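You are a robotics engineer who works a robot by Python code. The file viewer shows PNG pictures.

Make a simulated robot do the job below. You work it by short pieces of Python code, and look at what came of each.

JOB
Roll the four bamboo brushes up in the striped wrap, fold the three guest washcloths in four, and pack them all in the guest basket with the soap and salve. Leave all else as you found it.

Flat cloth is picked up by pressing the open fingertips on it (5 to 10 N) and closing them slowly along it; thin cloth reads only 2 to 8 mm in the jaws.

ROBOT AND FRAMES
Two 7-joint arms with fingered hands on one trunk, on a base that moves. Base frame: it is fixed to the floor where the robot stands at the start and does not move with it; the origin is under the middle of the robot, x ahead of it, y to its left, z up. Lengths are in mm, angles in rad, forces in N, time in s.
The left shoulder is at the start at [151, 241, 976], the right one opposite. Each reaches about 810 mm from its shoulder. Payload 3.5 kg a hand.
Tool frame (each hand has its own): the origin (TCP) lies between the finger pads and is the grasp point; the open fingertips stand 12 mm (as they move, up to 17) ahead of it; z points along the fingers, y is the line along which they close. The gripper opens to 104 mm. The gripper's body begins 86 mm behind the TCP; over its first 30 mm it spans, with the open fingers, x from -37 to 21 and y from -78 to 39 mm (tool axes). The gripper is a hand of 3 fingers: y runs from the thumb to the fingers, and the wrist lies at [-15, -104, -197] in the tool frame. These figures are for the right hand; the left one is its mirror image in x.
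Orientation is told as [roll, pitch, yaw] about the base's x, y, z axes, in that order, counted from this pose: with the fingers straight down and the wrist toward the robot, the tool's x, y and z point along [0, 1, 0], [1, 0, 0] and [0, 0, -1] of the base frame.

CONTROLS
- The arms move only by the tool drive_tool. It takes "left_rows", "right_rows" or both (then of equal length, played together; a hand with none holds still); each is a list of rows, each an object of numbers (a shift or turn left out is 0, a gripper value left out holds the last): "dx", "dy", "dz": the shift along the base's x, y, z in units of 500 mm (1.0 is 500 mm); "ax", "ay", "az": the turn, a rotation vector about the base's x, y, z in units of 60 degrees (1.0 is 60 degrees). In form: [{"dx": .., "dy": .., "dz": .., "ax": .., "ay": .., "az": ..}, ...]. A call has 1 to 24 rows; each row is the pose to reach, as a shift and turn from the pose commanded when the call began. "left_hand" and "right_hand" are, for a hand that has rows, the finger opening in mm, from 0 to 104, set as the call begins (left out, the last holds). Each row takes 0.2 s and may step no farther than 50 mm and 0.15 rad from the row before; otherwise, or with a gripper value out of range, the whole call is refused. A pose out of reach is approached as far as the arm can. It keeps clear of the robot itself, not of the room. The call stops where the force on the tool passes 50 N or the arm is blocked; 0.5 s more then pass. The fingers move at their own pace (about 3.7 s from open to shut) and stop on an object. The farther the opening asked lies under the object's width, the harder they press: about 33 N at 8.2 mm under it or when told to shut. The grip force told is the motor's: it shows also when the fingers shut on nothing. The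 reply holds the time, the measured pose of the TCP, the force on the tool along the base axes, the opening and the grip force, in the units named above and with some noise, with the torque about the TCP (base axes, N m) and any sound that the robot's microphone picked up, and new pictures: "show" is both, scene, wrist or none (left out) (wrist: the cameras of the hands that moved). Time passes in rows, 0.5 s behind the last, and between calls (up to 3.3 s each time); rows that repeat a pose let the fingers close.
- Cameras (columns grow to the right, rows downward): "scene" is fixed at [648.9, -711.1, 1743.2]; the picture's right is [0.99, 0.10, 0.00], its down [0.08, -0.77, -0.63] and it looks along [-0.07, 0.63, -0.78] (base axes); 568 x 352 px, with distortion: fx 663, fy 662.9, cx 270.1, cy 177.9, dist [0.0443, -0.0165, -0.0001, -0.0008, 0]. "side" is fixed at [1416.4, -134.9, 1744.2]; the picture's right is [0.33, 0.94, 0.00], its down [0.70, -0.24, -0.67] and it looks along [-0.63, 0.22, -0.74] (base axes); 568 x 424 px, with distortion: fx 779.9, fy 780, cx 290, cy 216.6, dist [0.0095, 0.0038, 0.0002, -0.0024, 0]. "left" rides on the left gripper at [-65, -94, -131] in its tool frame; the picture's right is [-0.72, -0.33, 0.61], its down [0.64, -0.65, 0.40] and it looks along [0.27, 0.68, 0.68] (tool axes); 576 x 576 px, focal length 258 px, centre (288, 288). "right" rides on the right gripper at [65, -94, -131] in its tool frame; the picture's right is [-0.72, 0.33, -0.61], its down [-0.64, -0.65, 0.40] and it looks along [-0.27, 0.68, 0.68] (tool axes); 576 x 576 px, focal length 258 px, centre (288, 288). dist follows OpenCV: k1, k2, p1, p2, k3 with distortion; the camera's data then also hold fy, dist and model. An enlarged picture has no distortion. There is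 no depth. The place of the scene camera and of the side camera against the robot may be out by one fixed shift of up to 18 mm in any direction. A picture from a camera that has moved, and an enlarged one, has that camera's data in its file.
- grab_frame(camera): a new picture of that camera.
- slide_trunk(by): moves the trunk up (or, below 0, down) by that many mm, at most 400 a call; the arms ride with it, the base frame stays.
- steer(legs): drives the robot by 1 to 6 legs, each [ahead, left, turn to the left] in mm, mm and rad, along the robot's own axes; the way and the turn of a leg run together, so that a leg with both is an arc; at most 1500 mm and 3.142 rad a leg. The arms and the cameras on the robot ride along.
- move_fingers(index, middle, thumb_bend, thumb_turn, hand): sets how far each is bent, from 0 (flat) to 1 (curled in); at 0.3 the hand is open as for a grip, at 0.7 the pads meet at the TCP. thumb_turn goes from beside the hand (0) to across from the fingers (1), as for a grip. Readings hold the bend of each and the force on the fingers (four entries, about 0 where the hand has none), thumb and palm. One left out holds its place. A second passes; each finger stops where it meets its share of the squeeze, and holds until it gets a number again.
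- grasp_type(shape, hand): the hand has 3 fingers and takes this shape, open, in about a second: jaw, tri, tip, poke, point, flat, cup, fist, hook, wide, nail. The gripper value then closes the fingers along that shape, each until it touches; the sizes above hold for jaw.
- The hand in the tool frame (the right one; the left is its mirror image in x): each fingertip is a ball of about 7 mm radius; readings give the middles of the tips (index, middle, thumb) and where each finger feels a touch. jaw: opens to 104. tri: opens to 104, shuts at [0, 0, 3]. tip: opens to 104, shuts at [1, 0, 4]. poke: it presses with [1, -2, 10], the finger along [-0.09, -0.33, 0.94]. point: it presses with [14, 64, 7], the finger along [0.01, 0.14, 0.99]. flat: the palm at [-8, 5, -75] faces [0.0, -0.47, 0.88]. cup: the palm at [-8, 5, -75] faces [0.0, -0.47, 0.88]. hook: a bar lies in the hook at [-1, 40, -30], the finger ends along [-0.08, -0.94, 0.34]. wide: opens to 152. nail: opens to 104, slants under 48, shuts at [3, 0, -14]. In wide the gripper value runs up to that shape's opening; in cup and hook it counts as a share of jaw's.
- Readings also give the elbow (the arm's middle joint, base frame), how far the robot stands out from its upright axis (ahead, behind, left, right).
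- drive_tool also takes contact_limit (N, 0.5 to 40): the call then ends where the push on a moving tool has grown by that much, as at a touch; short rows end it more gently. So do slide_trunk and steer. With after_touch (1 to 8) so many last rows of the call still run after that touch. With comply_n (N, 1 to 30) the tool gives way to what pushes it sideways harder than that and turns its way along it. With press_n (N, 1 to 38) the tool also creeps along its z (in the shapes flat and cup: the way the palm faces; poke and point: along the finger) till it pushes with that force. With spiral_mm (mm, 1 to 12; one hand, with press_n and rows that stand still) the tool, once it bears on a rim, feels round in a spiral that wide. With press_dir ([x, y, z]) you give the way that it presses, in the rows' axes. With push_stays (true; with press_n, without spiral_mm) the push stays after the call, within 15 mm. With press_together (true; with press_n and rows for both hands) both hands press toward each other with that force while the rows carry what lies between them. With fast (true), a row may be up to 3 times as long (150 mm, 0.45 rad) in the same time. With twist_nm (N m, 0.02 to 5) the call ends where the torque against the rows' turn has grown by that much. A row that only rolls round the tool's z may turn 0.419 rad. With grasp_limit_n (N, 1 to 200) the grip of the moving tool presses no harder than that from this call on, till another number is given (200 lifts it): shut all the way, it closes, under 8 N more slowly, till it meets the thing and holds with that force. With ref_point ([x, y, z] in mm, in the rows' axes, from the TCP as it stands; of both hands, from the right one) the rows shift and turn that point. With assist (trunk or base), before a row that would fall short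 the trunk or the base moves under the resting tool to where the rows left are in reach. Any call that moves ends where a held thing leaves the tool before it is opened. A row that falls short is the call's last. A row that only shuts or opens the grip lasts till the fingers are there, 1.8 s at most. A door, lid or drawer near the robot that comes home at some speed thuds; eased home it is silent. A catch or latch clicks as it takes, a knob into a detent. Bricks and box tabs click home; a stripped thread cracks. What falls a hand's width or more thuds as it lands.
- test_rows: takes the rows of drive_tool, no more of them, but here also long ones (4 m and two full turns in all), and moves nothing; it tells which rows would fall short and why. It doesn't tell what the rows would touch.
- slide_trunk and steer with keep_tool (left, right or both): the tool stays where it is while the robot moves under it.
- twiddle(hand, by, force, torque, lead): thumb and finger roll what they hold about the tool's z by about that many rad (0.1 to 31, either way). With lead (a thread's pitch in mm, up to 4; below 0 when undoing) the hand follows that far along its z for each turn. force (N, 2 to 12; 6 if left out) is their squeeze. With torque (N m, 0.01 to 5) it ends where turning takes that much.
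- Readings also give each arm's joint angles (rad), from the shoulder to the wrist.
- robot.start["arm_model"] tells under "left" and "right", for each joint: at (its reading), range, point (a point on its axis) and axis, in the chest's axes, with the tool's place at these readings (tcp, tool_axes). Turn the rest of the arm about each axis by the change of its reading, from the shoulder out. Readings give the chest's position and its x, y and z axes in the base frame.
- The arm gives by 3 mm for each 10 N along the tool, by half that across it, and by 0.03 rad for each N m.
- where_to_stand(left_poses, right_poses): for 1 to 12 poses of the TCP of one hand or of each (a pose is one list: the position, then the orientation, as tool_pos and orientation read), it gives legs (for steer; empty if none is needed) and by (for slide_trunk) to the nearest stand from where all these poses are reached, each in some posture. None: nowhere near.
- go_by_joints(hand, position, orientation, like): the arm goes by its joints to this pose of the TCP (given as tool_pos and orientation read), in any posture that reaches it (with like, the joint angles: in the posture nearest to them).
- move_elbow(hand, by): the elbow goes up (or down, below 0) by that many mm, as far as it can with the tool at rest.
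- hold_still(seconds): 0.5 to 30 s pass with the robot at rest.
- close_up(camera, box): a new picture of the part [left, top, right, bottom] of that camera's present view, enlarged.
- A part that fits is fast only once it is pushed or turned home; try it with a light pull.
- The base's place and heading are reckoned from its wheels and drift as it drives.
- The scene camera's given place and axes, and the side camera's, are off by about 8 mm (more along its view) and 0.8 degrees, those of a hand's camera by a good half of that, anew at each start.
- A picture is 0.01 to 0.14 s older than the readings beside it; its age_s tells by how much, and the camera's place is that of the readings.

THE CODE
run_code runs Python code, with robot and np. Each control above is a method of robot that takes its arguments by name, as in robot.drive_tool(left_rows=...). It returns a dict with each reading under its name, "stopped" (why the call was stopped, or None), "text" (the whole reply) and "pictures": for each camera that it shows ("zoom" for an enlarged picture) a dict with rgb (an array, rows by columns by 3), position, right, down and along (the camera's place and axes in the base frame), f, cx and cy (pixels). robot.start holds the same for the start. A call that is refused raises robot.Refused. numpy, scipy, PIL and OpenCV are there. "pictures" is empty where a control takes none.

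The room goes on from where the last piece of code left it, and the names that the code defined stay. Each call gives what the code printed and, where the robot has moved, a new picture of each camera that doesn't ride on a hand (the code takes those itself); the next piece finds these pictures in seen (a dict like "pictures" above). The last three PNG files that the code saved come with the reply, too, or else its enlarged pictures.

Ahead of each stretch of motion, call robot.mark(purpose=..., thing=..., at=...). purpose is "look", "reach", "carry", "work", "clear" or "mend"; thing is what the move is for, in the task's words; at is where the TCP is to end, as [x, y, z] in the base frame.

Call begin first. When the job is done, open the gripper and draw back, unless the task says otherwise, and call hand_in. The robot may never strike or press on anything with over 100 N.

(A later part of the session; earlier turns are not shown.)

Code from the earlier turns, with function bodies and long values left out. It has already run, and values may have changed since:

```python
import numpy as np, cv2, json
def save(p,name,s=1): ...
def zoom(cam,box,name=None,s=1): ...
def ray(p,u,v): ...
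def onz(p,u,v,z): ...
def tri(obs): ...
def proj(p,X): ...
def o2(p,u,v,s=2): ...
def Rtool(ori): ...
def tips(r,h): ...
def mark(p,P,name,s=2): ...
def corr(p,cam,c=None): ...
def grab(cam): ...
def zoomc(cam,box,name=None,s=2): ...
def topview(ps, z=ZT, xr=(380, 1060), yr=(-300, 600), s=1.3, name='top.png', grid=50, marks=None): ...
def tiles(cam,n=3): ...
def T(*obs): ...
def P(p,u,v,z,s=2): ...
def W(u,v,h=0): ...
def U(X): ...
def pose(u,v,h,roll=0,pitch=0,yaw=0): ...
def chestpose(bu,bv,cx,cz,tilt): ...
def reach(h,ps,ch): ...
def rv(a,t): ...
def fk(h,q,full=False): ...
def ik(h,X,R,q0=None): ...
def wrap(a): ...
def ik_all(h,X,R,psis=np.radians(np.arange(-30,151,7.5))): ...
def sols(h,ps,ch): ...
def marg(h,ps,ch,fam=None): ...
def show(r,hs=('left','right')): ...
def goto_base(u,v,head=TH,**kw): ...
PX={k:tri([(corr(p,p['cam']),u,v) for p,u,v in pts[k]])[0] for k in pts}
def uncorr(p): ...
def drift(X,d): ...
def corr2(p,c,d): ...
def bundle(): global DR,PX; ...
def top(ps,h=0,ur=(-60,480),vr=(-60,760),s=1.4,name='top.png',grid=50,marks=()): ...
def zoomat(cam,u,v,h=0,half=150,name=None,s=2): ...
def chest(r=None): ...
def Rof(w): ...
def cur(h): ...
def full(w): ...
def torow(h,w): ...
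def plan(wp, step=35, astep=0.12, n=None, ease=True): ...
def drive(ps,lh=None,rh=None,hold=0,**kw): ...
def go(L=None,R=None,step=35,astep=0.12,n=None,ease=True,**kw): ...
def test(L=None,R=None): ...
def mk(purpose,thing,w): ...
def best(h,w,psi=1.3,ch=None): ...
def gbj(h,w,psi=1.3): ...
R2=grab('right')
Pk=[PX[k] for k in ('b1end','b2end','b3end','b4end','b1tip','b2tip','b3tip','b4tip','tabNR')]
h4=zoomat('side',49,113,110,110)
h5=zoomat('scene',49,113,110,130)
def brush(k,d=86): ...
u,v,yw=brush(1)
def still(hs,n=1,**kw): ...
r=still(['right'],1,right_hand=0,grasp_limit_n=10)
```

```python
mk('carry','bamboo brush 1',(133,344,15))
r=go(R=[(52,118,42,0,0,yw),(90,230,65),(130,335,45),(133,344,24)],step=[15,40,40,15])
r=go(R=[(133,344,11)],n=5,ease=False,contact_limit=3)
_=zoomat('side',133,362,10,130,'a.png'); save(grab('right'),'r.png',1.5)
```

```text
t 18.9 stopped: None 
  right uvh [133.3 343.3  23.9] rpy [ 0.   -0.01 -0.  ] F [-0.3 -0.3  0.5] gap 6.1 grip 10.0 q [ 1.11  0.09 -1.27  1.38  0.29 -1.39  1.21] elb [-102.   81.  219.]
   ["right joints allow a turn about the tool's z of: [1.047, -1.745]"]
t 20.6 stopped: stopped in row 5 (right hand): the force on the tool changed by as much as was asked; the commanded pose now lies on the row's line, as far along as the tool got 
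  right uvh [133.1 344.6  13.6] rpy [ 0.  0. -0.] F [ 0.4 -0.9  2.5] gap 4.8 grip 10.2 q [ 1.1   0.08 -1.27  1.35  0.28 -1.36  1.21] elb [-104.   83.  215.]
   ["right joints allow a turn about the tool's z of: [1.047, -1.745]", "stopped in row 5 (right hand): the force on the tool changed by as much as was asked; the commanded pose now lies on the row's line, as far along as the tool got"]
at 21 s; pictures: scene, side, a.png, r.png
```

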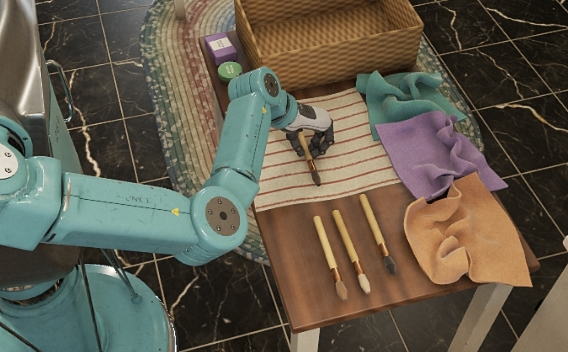

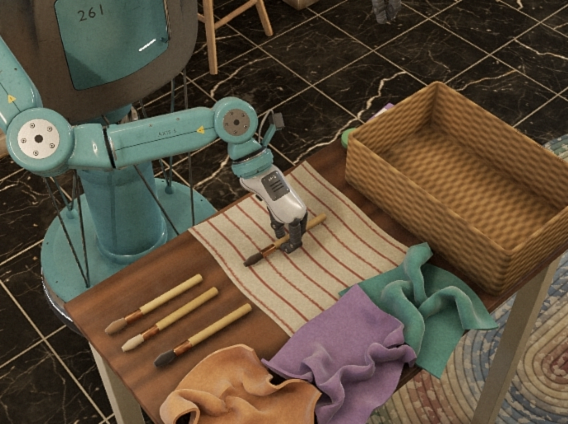

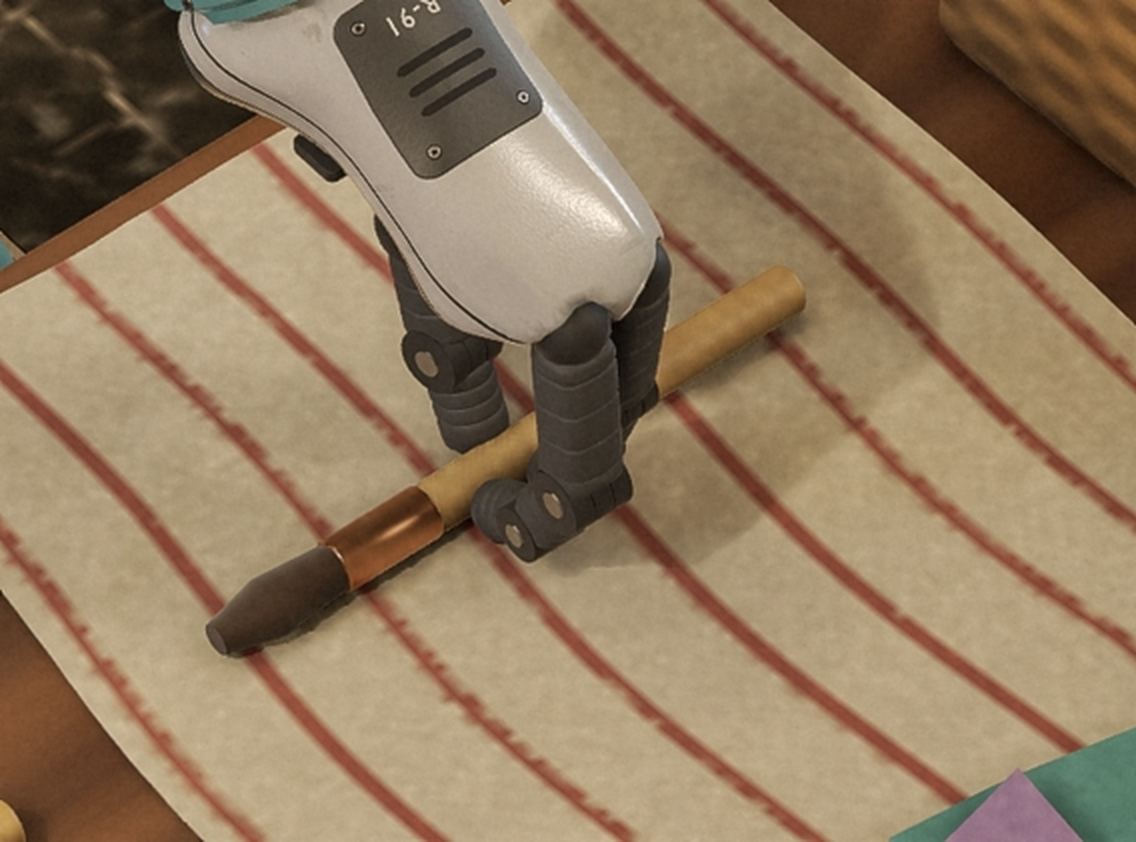

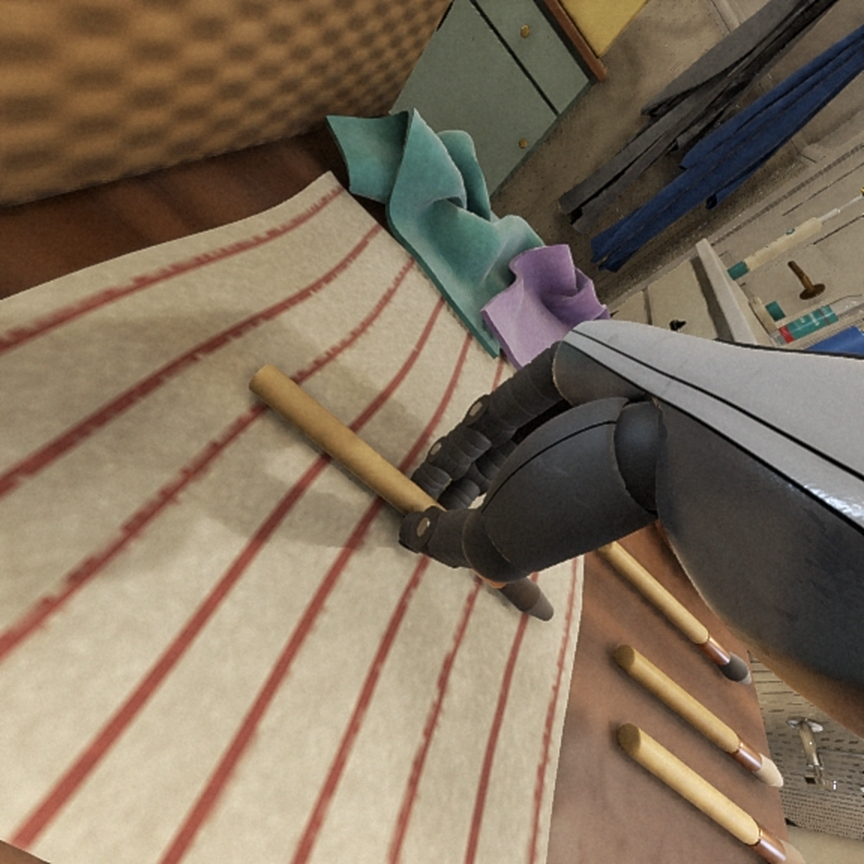

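```python
c=cur('right'); mk('clear','bamboo brush 1',(c[0],c[1],40))
r=drive({'right':[c+[0,0,1,0,0,0]]*3},rh=26)
u,v,yw=brush(4); mk('reach','bamboo brush 2',(u,v,12))
r=go(R=[(c[0],c[1]-3,42),(165,230,62),(u+1,v+6,42,0,0,yw),(u+1,v,20,0,0,yw)],step=[15,40,40,15])
r=go(R=[(u+1,v,12.7,0,0,yw)],n=2,ease=False,contact_limit=4)
_=zoomat('scene',u,v,10,90,'a.png'); z=zoomat('side',130,362,8,130,'b.png')
_=top([z],h=9,ur=(0,250),vr=(220,510),s=3,name='c.png')
```

```text
t 21.6 stopped: None 
  right uvh [133.1 344.5  14.4] rpy [ 0.  0. -0.] F [ 0.3 -0.3  1.2] gap 26.6 grip 0.1 q [ 1.1   0.08 -1.27  1.35  0.29 -1.37  1.21] elb [-104.   83.  215.]
   ["right joints allow a turn about the tool's z of: [1.047, -1.745]"]
t 24.3 stopped: None 
  right uvh [193.8 128.7  19.8] rpy [-0.   -0.   -0.03] F [-0.3 -0.1  0.2] gap 26.9 grip 0.0 q [ 1.08  0.55 -1.1   1.45  0.51 -1.13  0.91] elb [-130.  -58.  234.]
   ["right joints allow a turn about the tool's z of: [1.571, -1.396]"]
t 25.0 stopped: None 
  right uvh [194.  129.4  12.5] rpy [-0.   -0.   -0.03] F [0.3 0.1 0.3] gap 26.9 grip 0.1 q [ 1.07  0.54 -1.1   1.43  0.5  -1.11  0.91] elb [-131.  -55.  231.]
   ["right joints allow a turn about the tool's z of: [1.396, -1.396]"]
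at 25 s; pictures: scene, side, a.png, b.png, c.png
```

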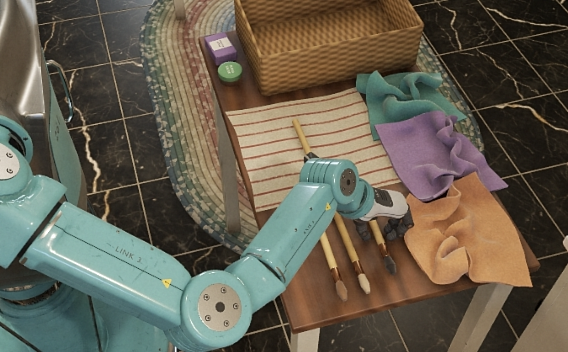

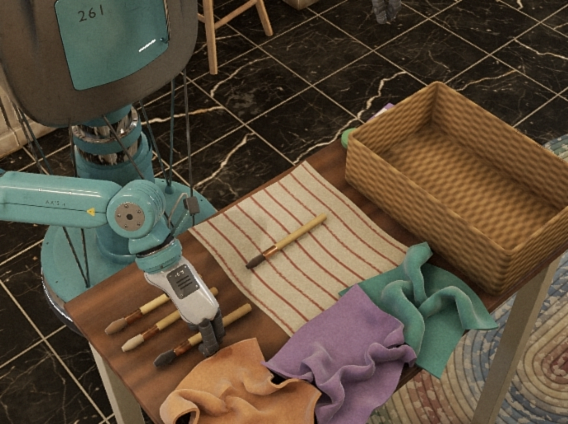

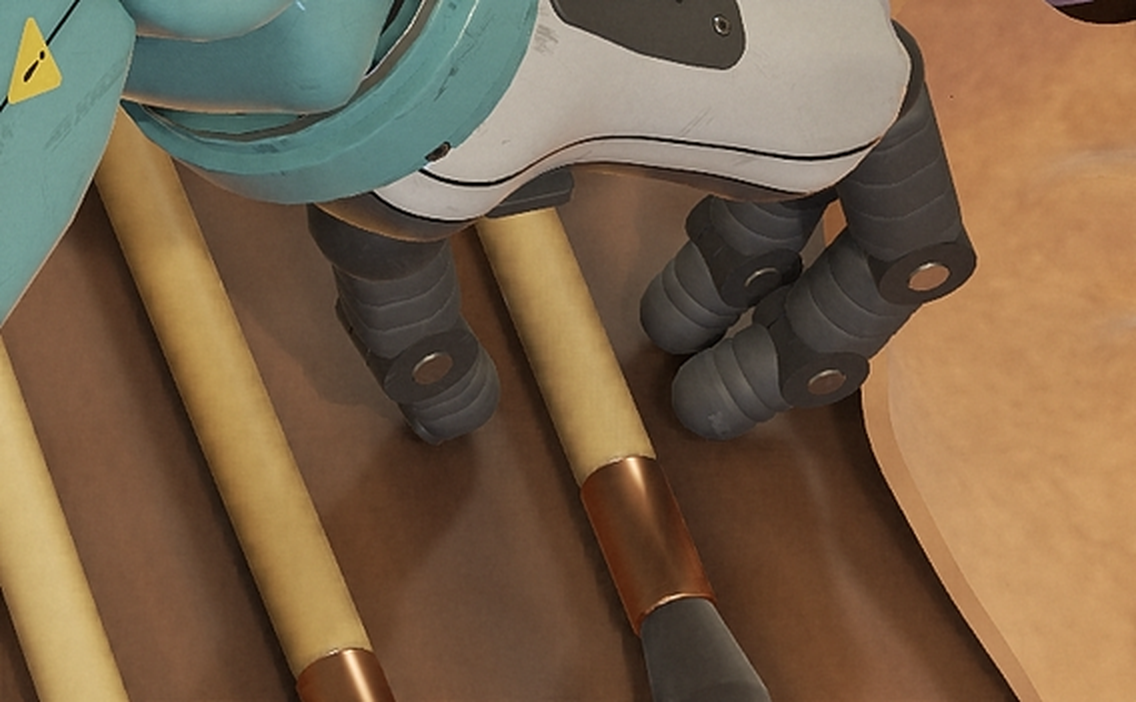

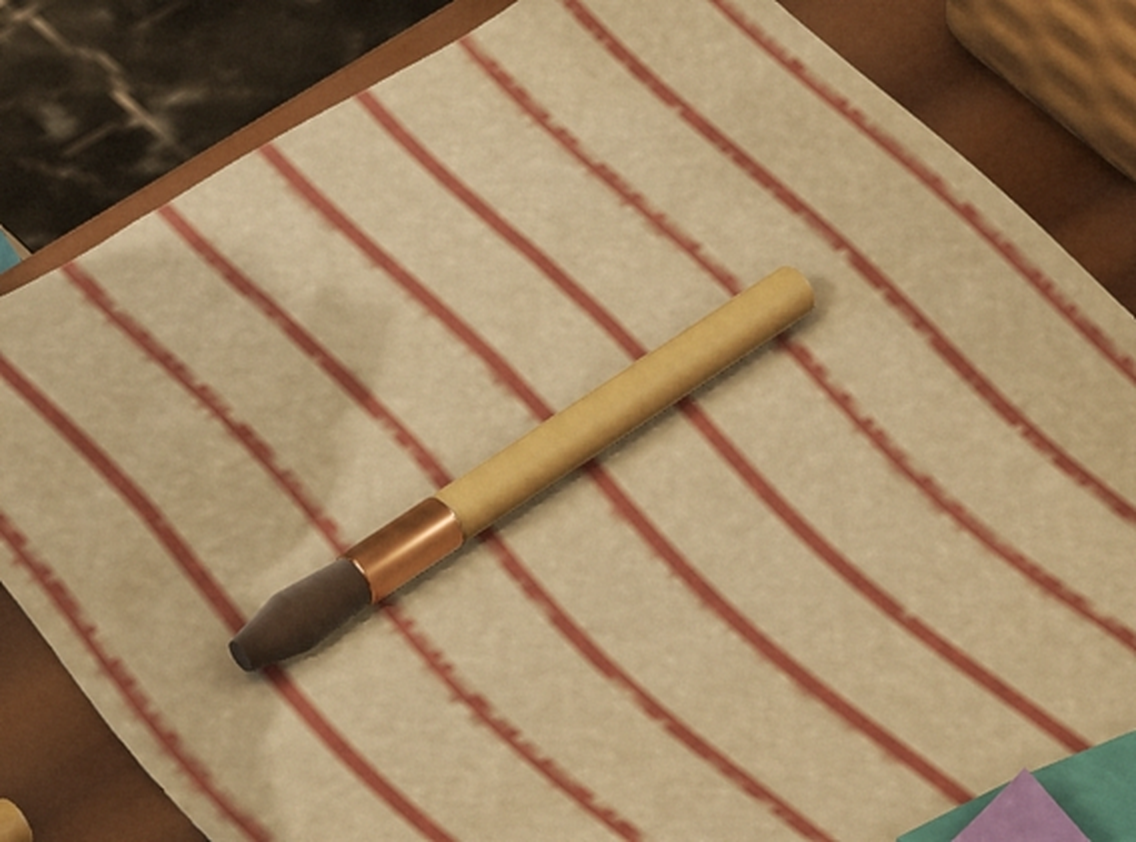

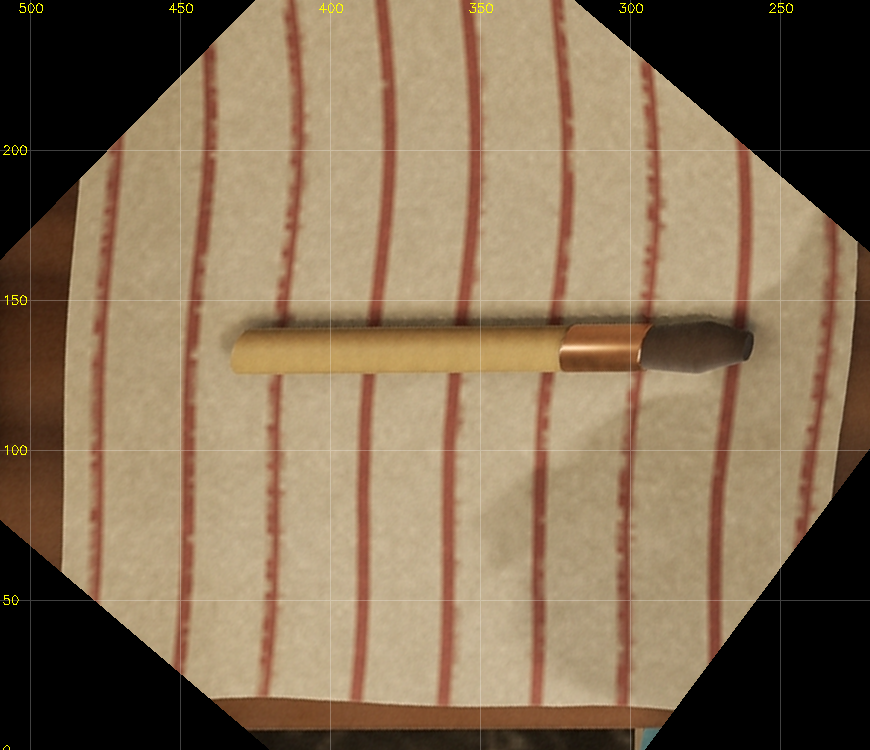

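```python
r=still(['right'],1,right_hand=0); print(r['right_fingertips'],r['right_finger forces'])
c=cur('right'); mk('carry','bamboo brush 2',(116,364,23))
r=go(R=[(c[0]-4,c[1]+4,42,0,-.05,yw),(155,245,65,0,-.28,0),(116,356,48,0,-.5,0),(116,364,23,0,-.5,0)],step=[15,40,40,12])
print(r['right_fingertips'],[U(t) for t in tips(r,'right')])
z=zoomat('side',130,362,8,130,'a.png'); z=zoomat('scene',130,340,8,110,'b.png')
```

```text
t 27.1 stopped: None 
  right uvh [194.  129.7  13.2] rpy [ 0.   -0.   -0.03] F [-0.  -0.3  1. ] gap 5.8 grip 9.8 q [ 1.07  0.54 -1.1   1.43  0.5  -1.11  0.91] elb [-130.  -55.  231.]
[[6.6, 8.6, 5.6], [-10.5, 8.9, 3.4], [-0.1, -14.3, 2.9]] [7.5, 2.2, 0.0, 0.0, 9.8, 0.1]
t 29.9 stopped: None 
  right uvh [115.6 363.9  22.1] rpy [ 0.   -0.5  -0.01] F [ 0.4 -0.1  0.7] gap 4.5 grip 10.0 q [ 0.9   0.08 -1.41  1.52 -0.42 -1.38  1.48] elb [-147.   81.  167.]
   ["right joints allow a turn about the tool's z of: [0.873, -1.745]"]
[[6.6, 8.6, 5.6], [-11.3, 10.1, 4.1], [-1.5, -13.6, 3.4]] [array([125.82, 370.47,  21.27]), array([126.33, 352.57,  23.3 ]), array([105.2 , 362.48,  12.64])]
at 30 s; pictures: scene, side, a.png, b.png
```

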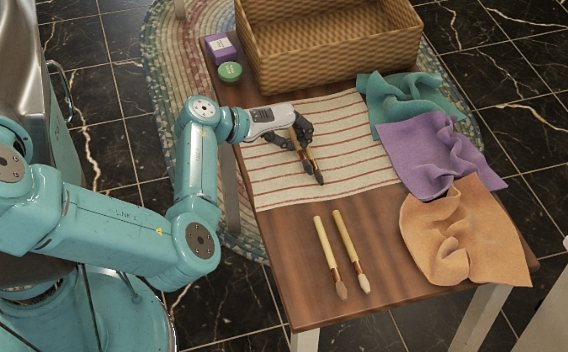

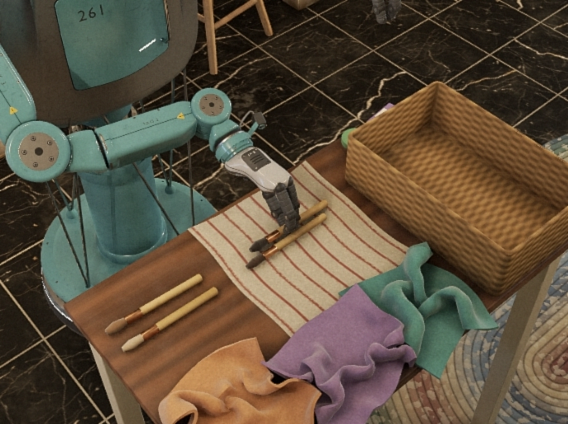

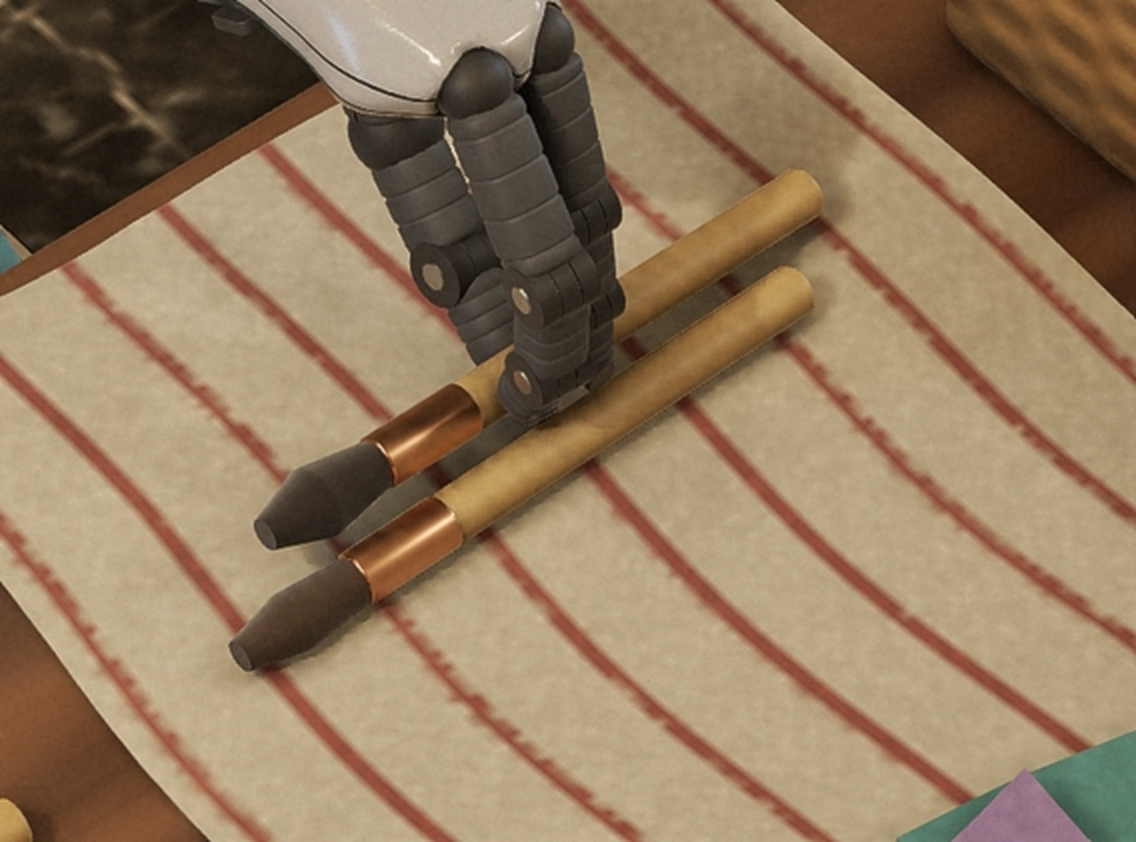

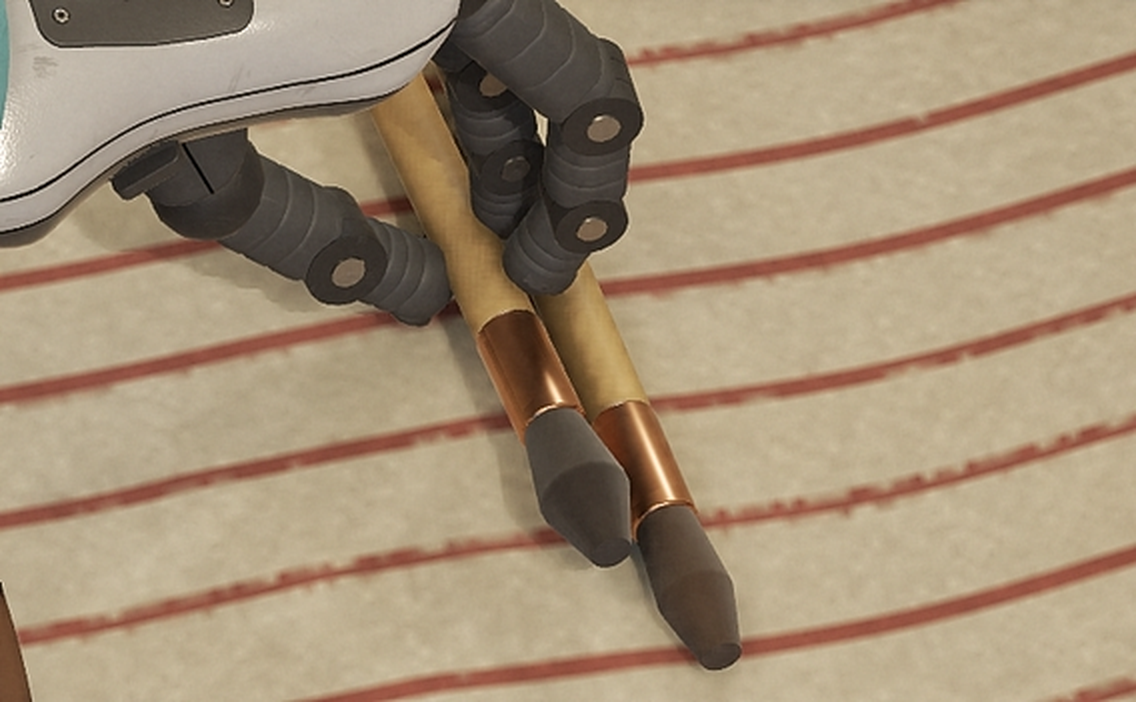

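```python
c=cur('right'); mk('clear','bamboo brush 2',(c[0]-8,c[1],48))
r=drive({'right':[c+[-.5,0,.3,0,0,0],c+[-1,0,1,0,0,0],c+[-1,0,2,0,0,0]]},rh=26)
u,v,yw=brush(3); mk('reach','bamboo brush 3',(u,v,12))
r=go(R=[(c[0]-8,c[1]-3,50,0,-.47,0),(125,225,65,0,-.22,0),(u+2,v+6,42,0,0,yw),(u+2,v,20,0,0,yw)],step=[15,40,40,15])
r=go(R=[(u+2,v,12.6,0,0,yw)],n=2,ease=False,contact_limit=4)
_=zoomat('scene',u,v,10,90,'a.png'); z=zoomat('side',130,362,8,130)
_=top([z],h=9,ur=(0,250),vr=(220,510),s=3,name='c.png')
```

```text
t 31.9 stopped: None 
  right uvh [114.4 364.   24.2] rpy [ 0.   -0.49 -0.01] F [0.6 0.3 0.4] gap 25.3 grip 0.0 q [ 0.9   0.09 -1.41  1.53 -0.42 -1.39  1.48] elb [-147.   81.  167.]
   ["right joints allow a turn about the tool's z of: [0.873, -1.745]"]
t 34.6 stopped: None 
  right uvh [139.7 108.7  20.2] rpy [ 0. -0. -0.] F [ 0.   0.1 -0.2] gap 25.3 grip 0.1 q [ 0.96  0.72 -1.07  1.72  0.48 -1.17  0.96] elb [-167. -100.  230.]
   ["right joints allow a turn about the tool's z of: [2.269, -2.094]"]
t 35.5 stopped: None 
  right uvh [139.  108.9  12.6] rpy [-0. -0. -0.] F [0.1 0.4 1.4] gap 25.3 grip 0.1 q [ 0.96  0.71 -1.07  1.7   0.47 -1.16  0.96] elb [-168.  -97.  227.]
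   ["right joints allow a turn about the tool's z of: [2.094, -1.92]"]
at 36 s; pictures: scene, side, a.png, c.png
```

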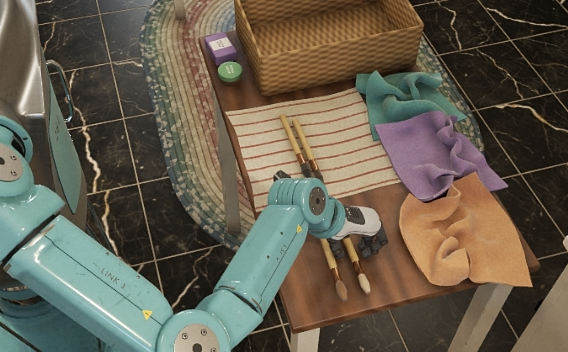

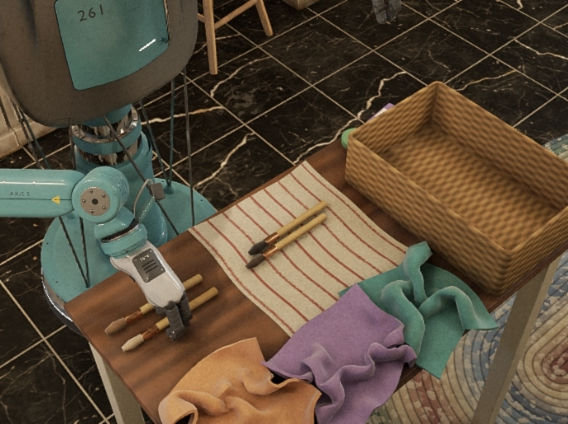

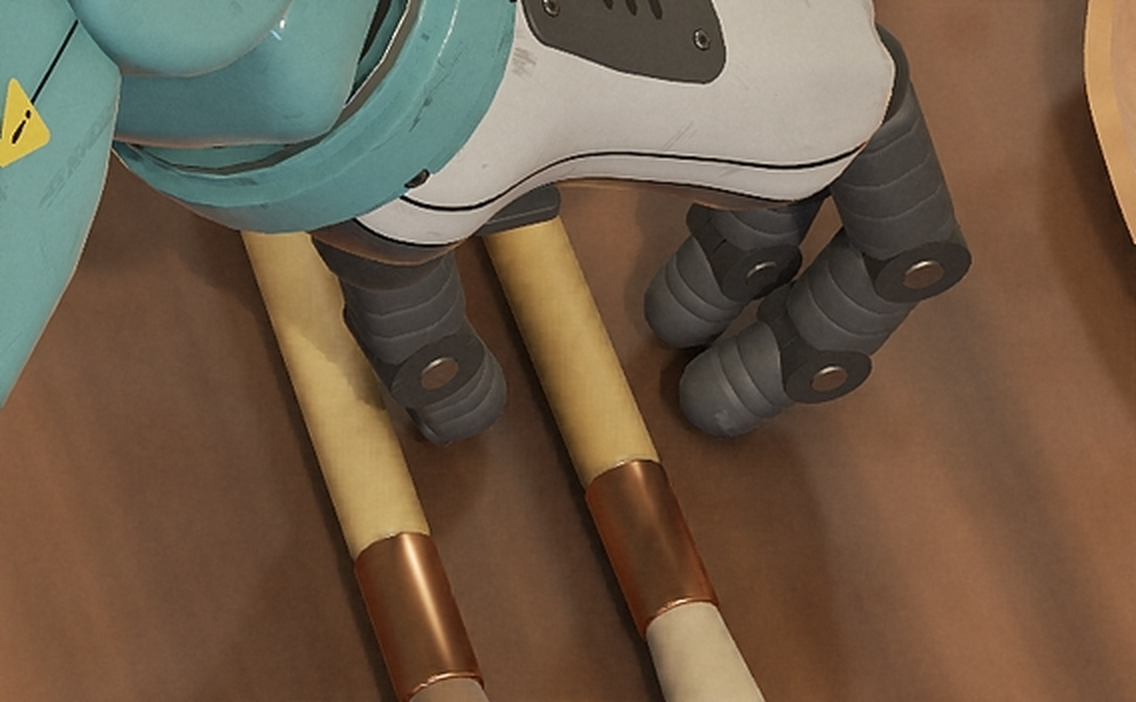

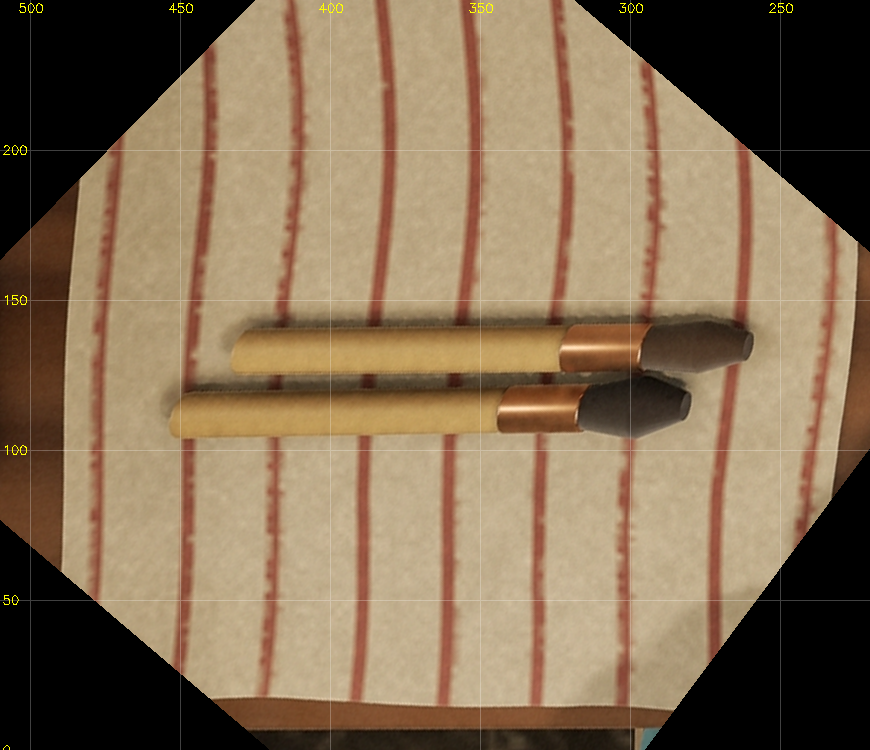

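```python
r=still(['right'],1,right_hand=0); print(r['right_fingertips'],r['right_finger forces'])
assert r['right_finger_gap']>3
c=cur('right'); mk('carry','bamboo brush 3',(98,344,23))
r=go(R=[(c[0]-2,c[1]+4,42,0,-.05,yw),(115,230,65,0,-.28,0),(98,337,48,0,-.5,0),(98,344,23.5,0,-.5,0)],step=[15,40,40,12])
print(r['right_fingertips'],[U(t) for t in tips(r,'right')])
assert not r['stopped'] and r['right_finger_gap']>3
z=zoomat('scene',110,340,8,110,'b.png')
c=cur('right'); mk('clear','bamboo brush 3',(c[0]-8,c[1],48))
r=drive({'right':[c+[0,0,.3,0,0,0],c+[-.3,0,1,0,0,0],c+[-.5,0,2,0,0,0]]},rh=25)
u,v,yw=brush(2); mk('reach','bamboo brush 4',(u,v,12))
r=go(R=[(c[0]-6,c[1]-3,50,0,-.47,0),(97,215,65,0,-.22,0),(u+1,v+6,42,0,0,yw),(u+1,v,20,0,0,yw)],step=[15,40,40,15])
r=go(R=[(u+1,v,12.6,0,0,yw)],n=2,ease=False,contact_limit=4)
_=zoomat('scene',u,v,10,90,'a.png'); z=zoomat('side',130,362,8,130)
_=top([z],h=9,ur=(0,250),vr=(220,510),s=3,name='c.png')
```

```text
t 37.0 stopped: None 
  right uvh [139.  108.9  12.4] rpy [-0. -0. -0.] F [0.  0.3 1. ] gap 8.6 grip 10.4 q [ 0.96  0.71 -1.08  1.7   0.47 -1.16  0.96] elb [-168.  -97.  227.]
[[5.9, 10.7, 3.6], [-10.4, 10.6, 4.9], [0.1, -11.6, 3.5]] [5.8, 3.5, 0.1, 0.0, 9.4, 0.0]
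t 39.8 stopped: None 
  right uvh [ 97.6 344.5  23.5] rpy [ 0.  -0.5 -0. ] F [ 0.2 -0.6  1.3] gap 8.6 grip 10.2 q [ 0.84  0.16 -1.39  1.64 -0.45 -1.41  1.45] elb [-161.   59.  158.]
   ["right joints allow a turn about the tool's z of: [1.047, -1.745]"]
[[6.9, 10.1, 4.4], [-10.4, 10.6, 4.9], [1.5, -12.4, 2.6]] [array([108.62, 351.43,  24.45]), array([109.3 , 334.13,  24.22]), array([ 87.97, 346.04,  15.31])]
t 41.8 stopped: None 
  right uvh [ 97.7 344.4  25.5] rpy [ 0.  -0.5 -0. ] F [ 0.  -0.5  0.5] gap 23.4 grip 0.2 q [ 0.84  0.16 -1.38  1.65 -0.45 -1.41  1.44] elb [-161.   59.  158.]
   ["right joints allow a turn about the tool's z of: [1.047, -1.745]"]
t 44.4 stopped: None 
  right uvh [ 99.  106.   20.3] rpy [ 0.   -0.   -0.03] F [0.2 0.  0. ] gap 23.4 grip 0.1 q [ 0.86  0.78 -1.03  1.9   0.41 -1.24  1.04] elb [-193. -117.  223.]
   ["right joints allow a turn about the tool's z of: [2.269, -3.316]"]
t 45.2 stopped: None 
  right uvh [ 99.6 105.7  12.5] rpy [-0.    0.   -0.03] F [-0.2 -0.3  0.9] gap 23.4 grip 0.0 q [ 0.86  0.77 -1.03  1.87  0.41 -1.24  1.04] elb [-192. -114.  220.]
   ["right joints allow a turn about the tool's z of: [2.443, -2.793]"]
at 45 s; pictures: scene, side, b.png, a.png, c.png
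```

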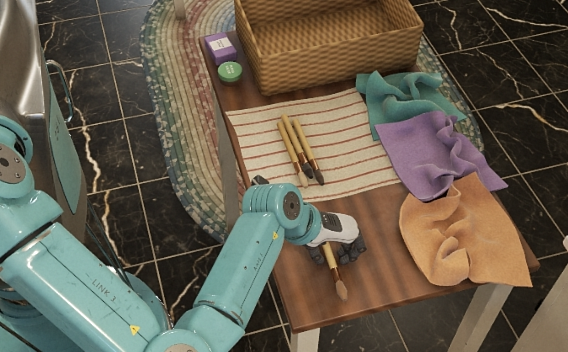

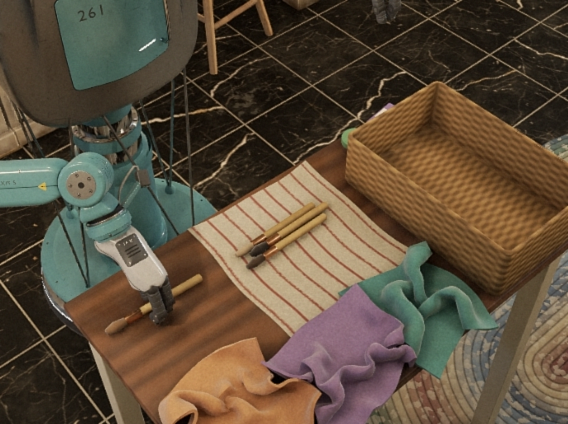

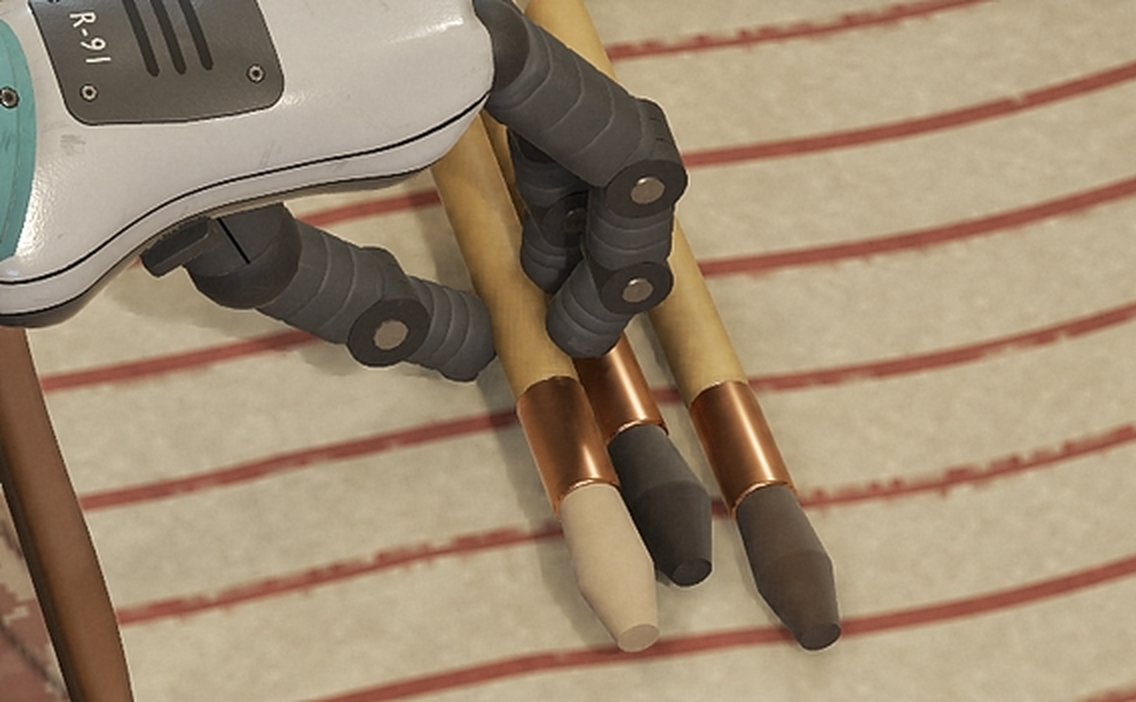

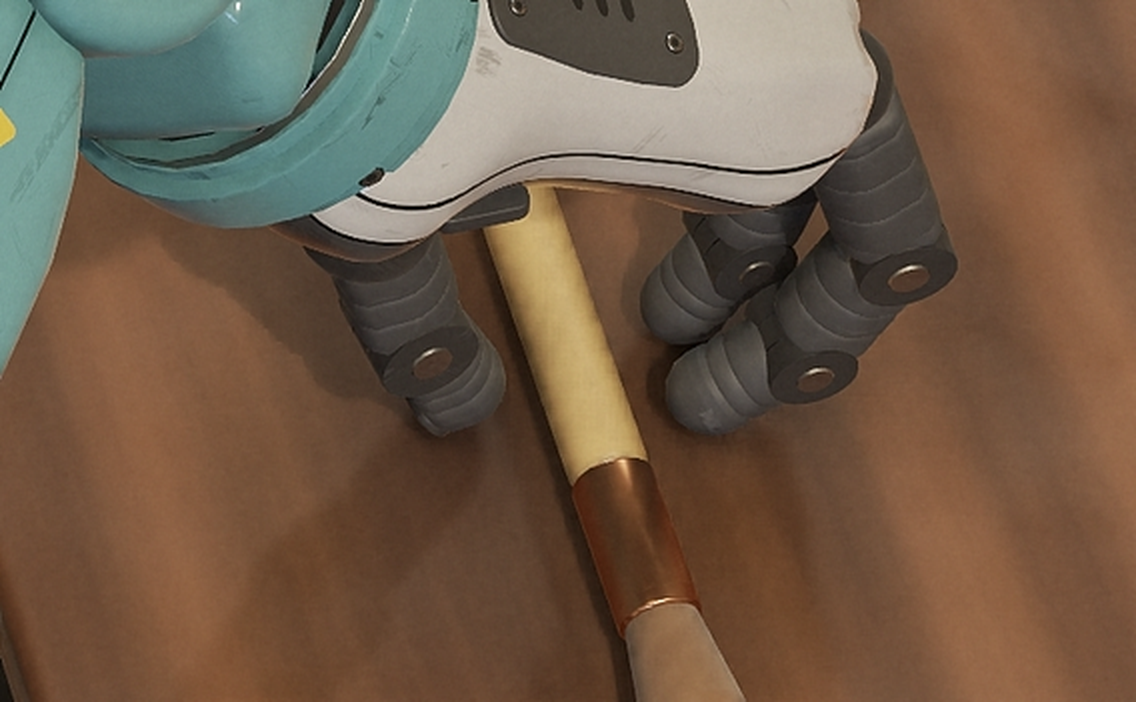

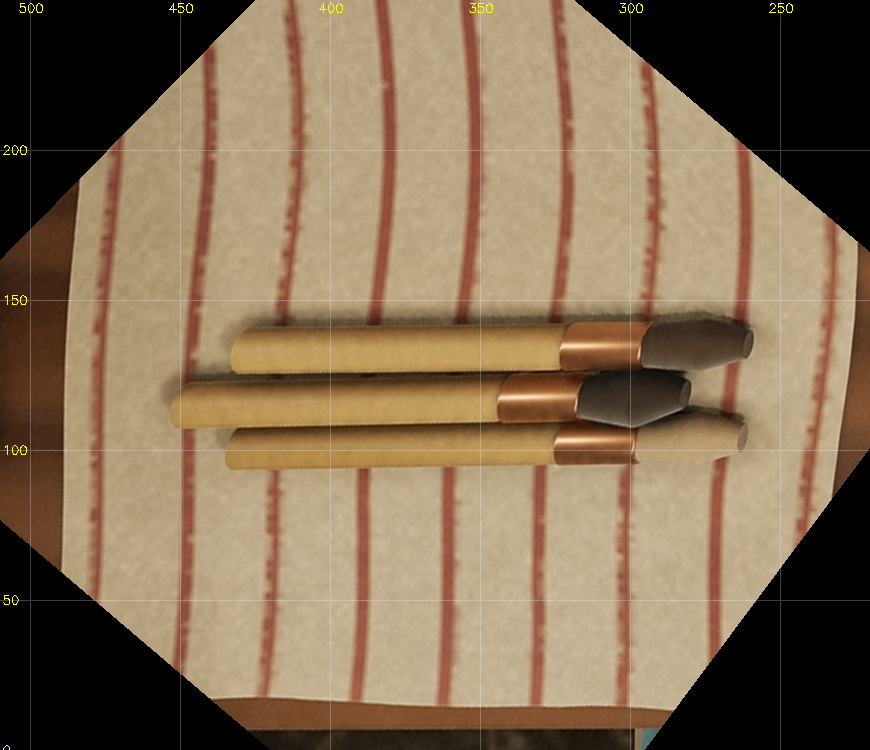

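```python
r=still(['right'],1,right_hand=0); print(r['right_fingertips'],r['right_finger forces'])
assert r['right_finger_gap']>3
ft=np.array(r['right_fingertips']); off=((ft[0,1]+ft[1,1])/2+ft[2,1])/2+0.5; print(off)
c=cur('right'); ut=110-off; mk('carry','bamboo brush 4',(ut,376,29))
r=go(R=[(c[0],c[1]+4,44,0,0,yw),(105,240,72,0,0,0),(ut,369,55,0,0,0.012),(ut,376,29,0,0,0.012)],step=[15,40,40,10])
print(r['right_fingertips'],[U(t) for t in tips(r,'right')])
z=zoomat('scene',110,340,8,110,'b.png'); z=zoomat('side',110,362,8,130,'a.png'); save(grab('right'),'r.png',1.5)
```

```text
t 46.6 stopped: None 
  right uvh [ 99.5 105.9  12.5] rpy [-0.    0.   -0.03] F [ 0.  -0.2  0.9] gap 9.3 grip 9.8 q [ 0.86  0.77 -1.03  1.87  0.41 -1.24  1.04] elb [-192. -114.  220.]
[[6.1, 10.2, 4.9], [-11.0, 12.2, 3.1], [0.0, -10.8, 2.8]] [6.4, 2.9, 0.0, 0.0, 9.0, 0.1]
0.6999999999999993
t 49.9 stopped: None 
  right uvh [109.8 376.2  28.6] rpy [-0.   -0.    0.01] F [-0.5 -0.2  0.5] gap 9.0 grip 9.9 q [ 1.07  0.   -1.25  1.39  0.23 -1.46  1.21] elb [-110.  105.  210.]
   ["right joints allow a turn about the tool's z of: [0.873, -1.92]"]
[[6.1, 10.2, 4.9], [-11.0, 12.2, 3.1], [0.0, -10.8, 2.8]] [array([119.97, 382.38,  23.73]), array([122.17, 365.31,  25.57]), array([ 99.04, 376.02,  25.76])]
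at 50 s; pictures: scene, side, b.png, a.png, r.png
```

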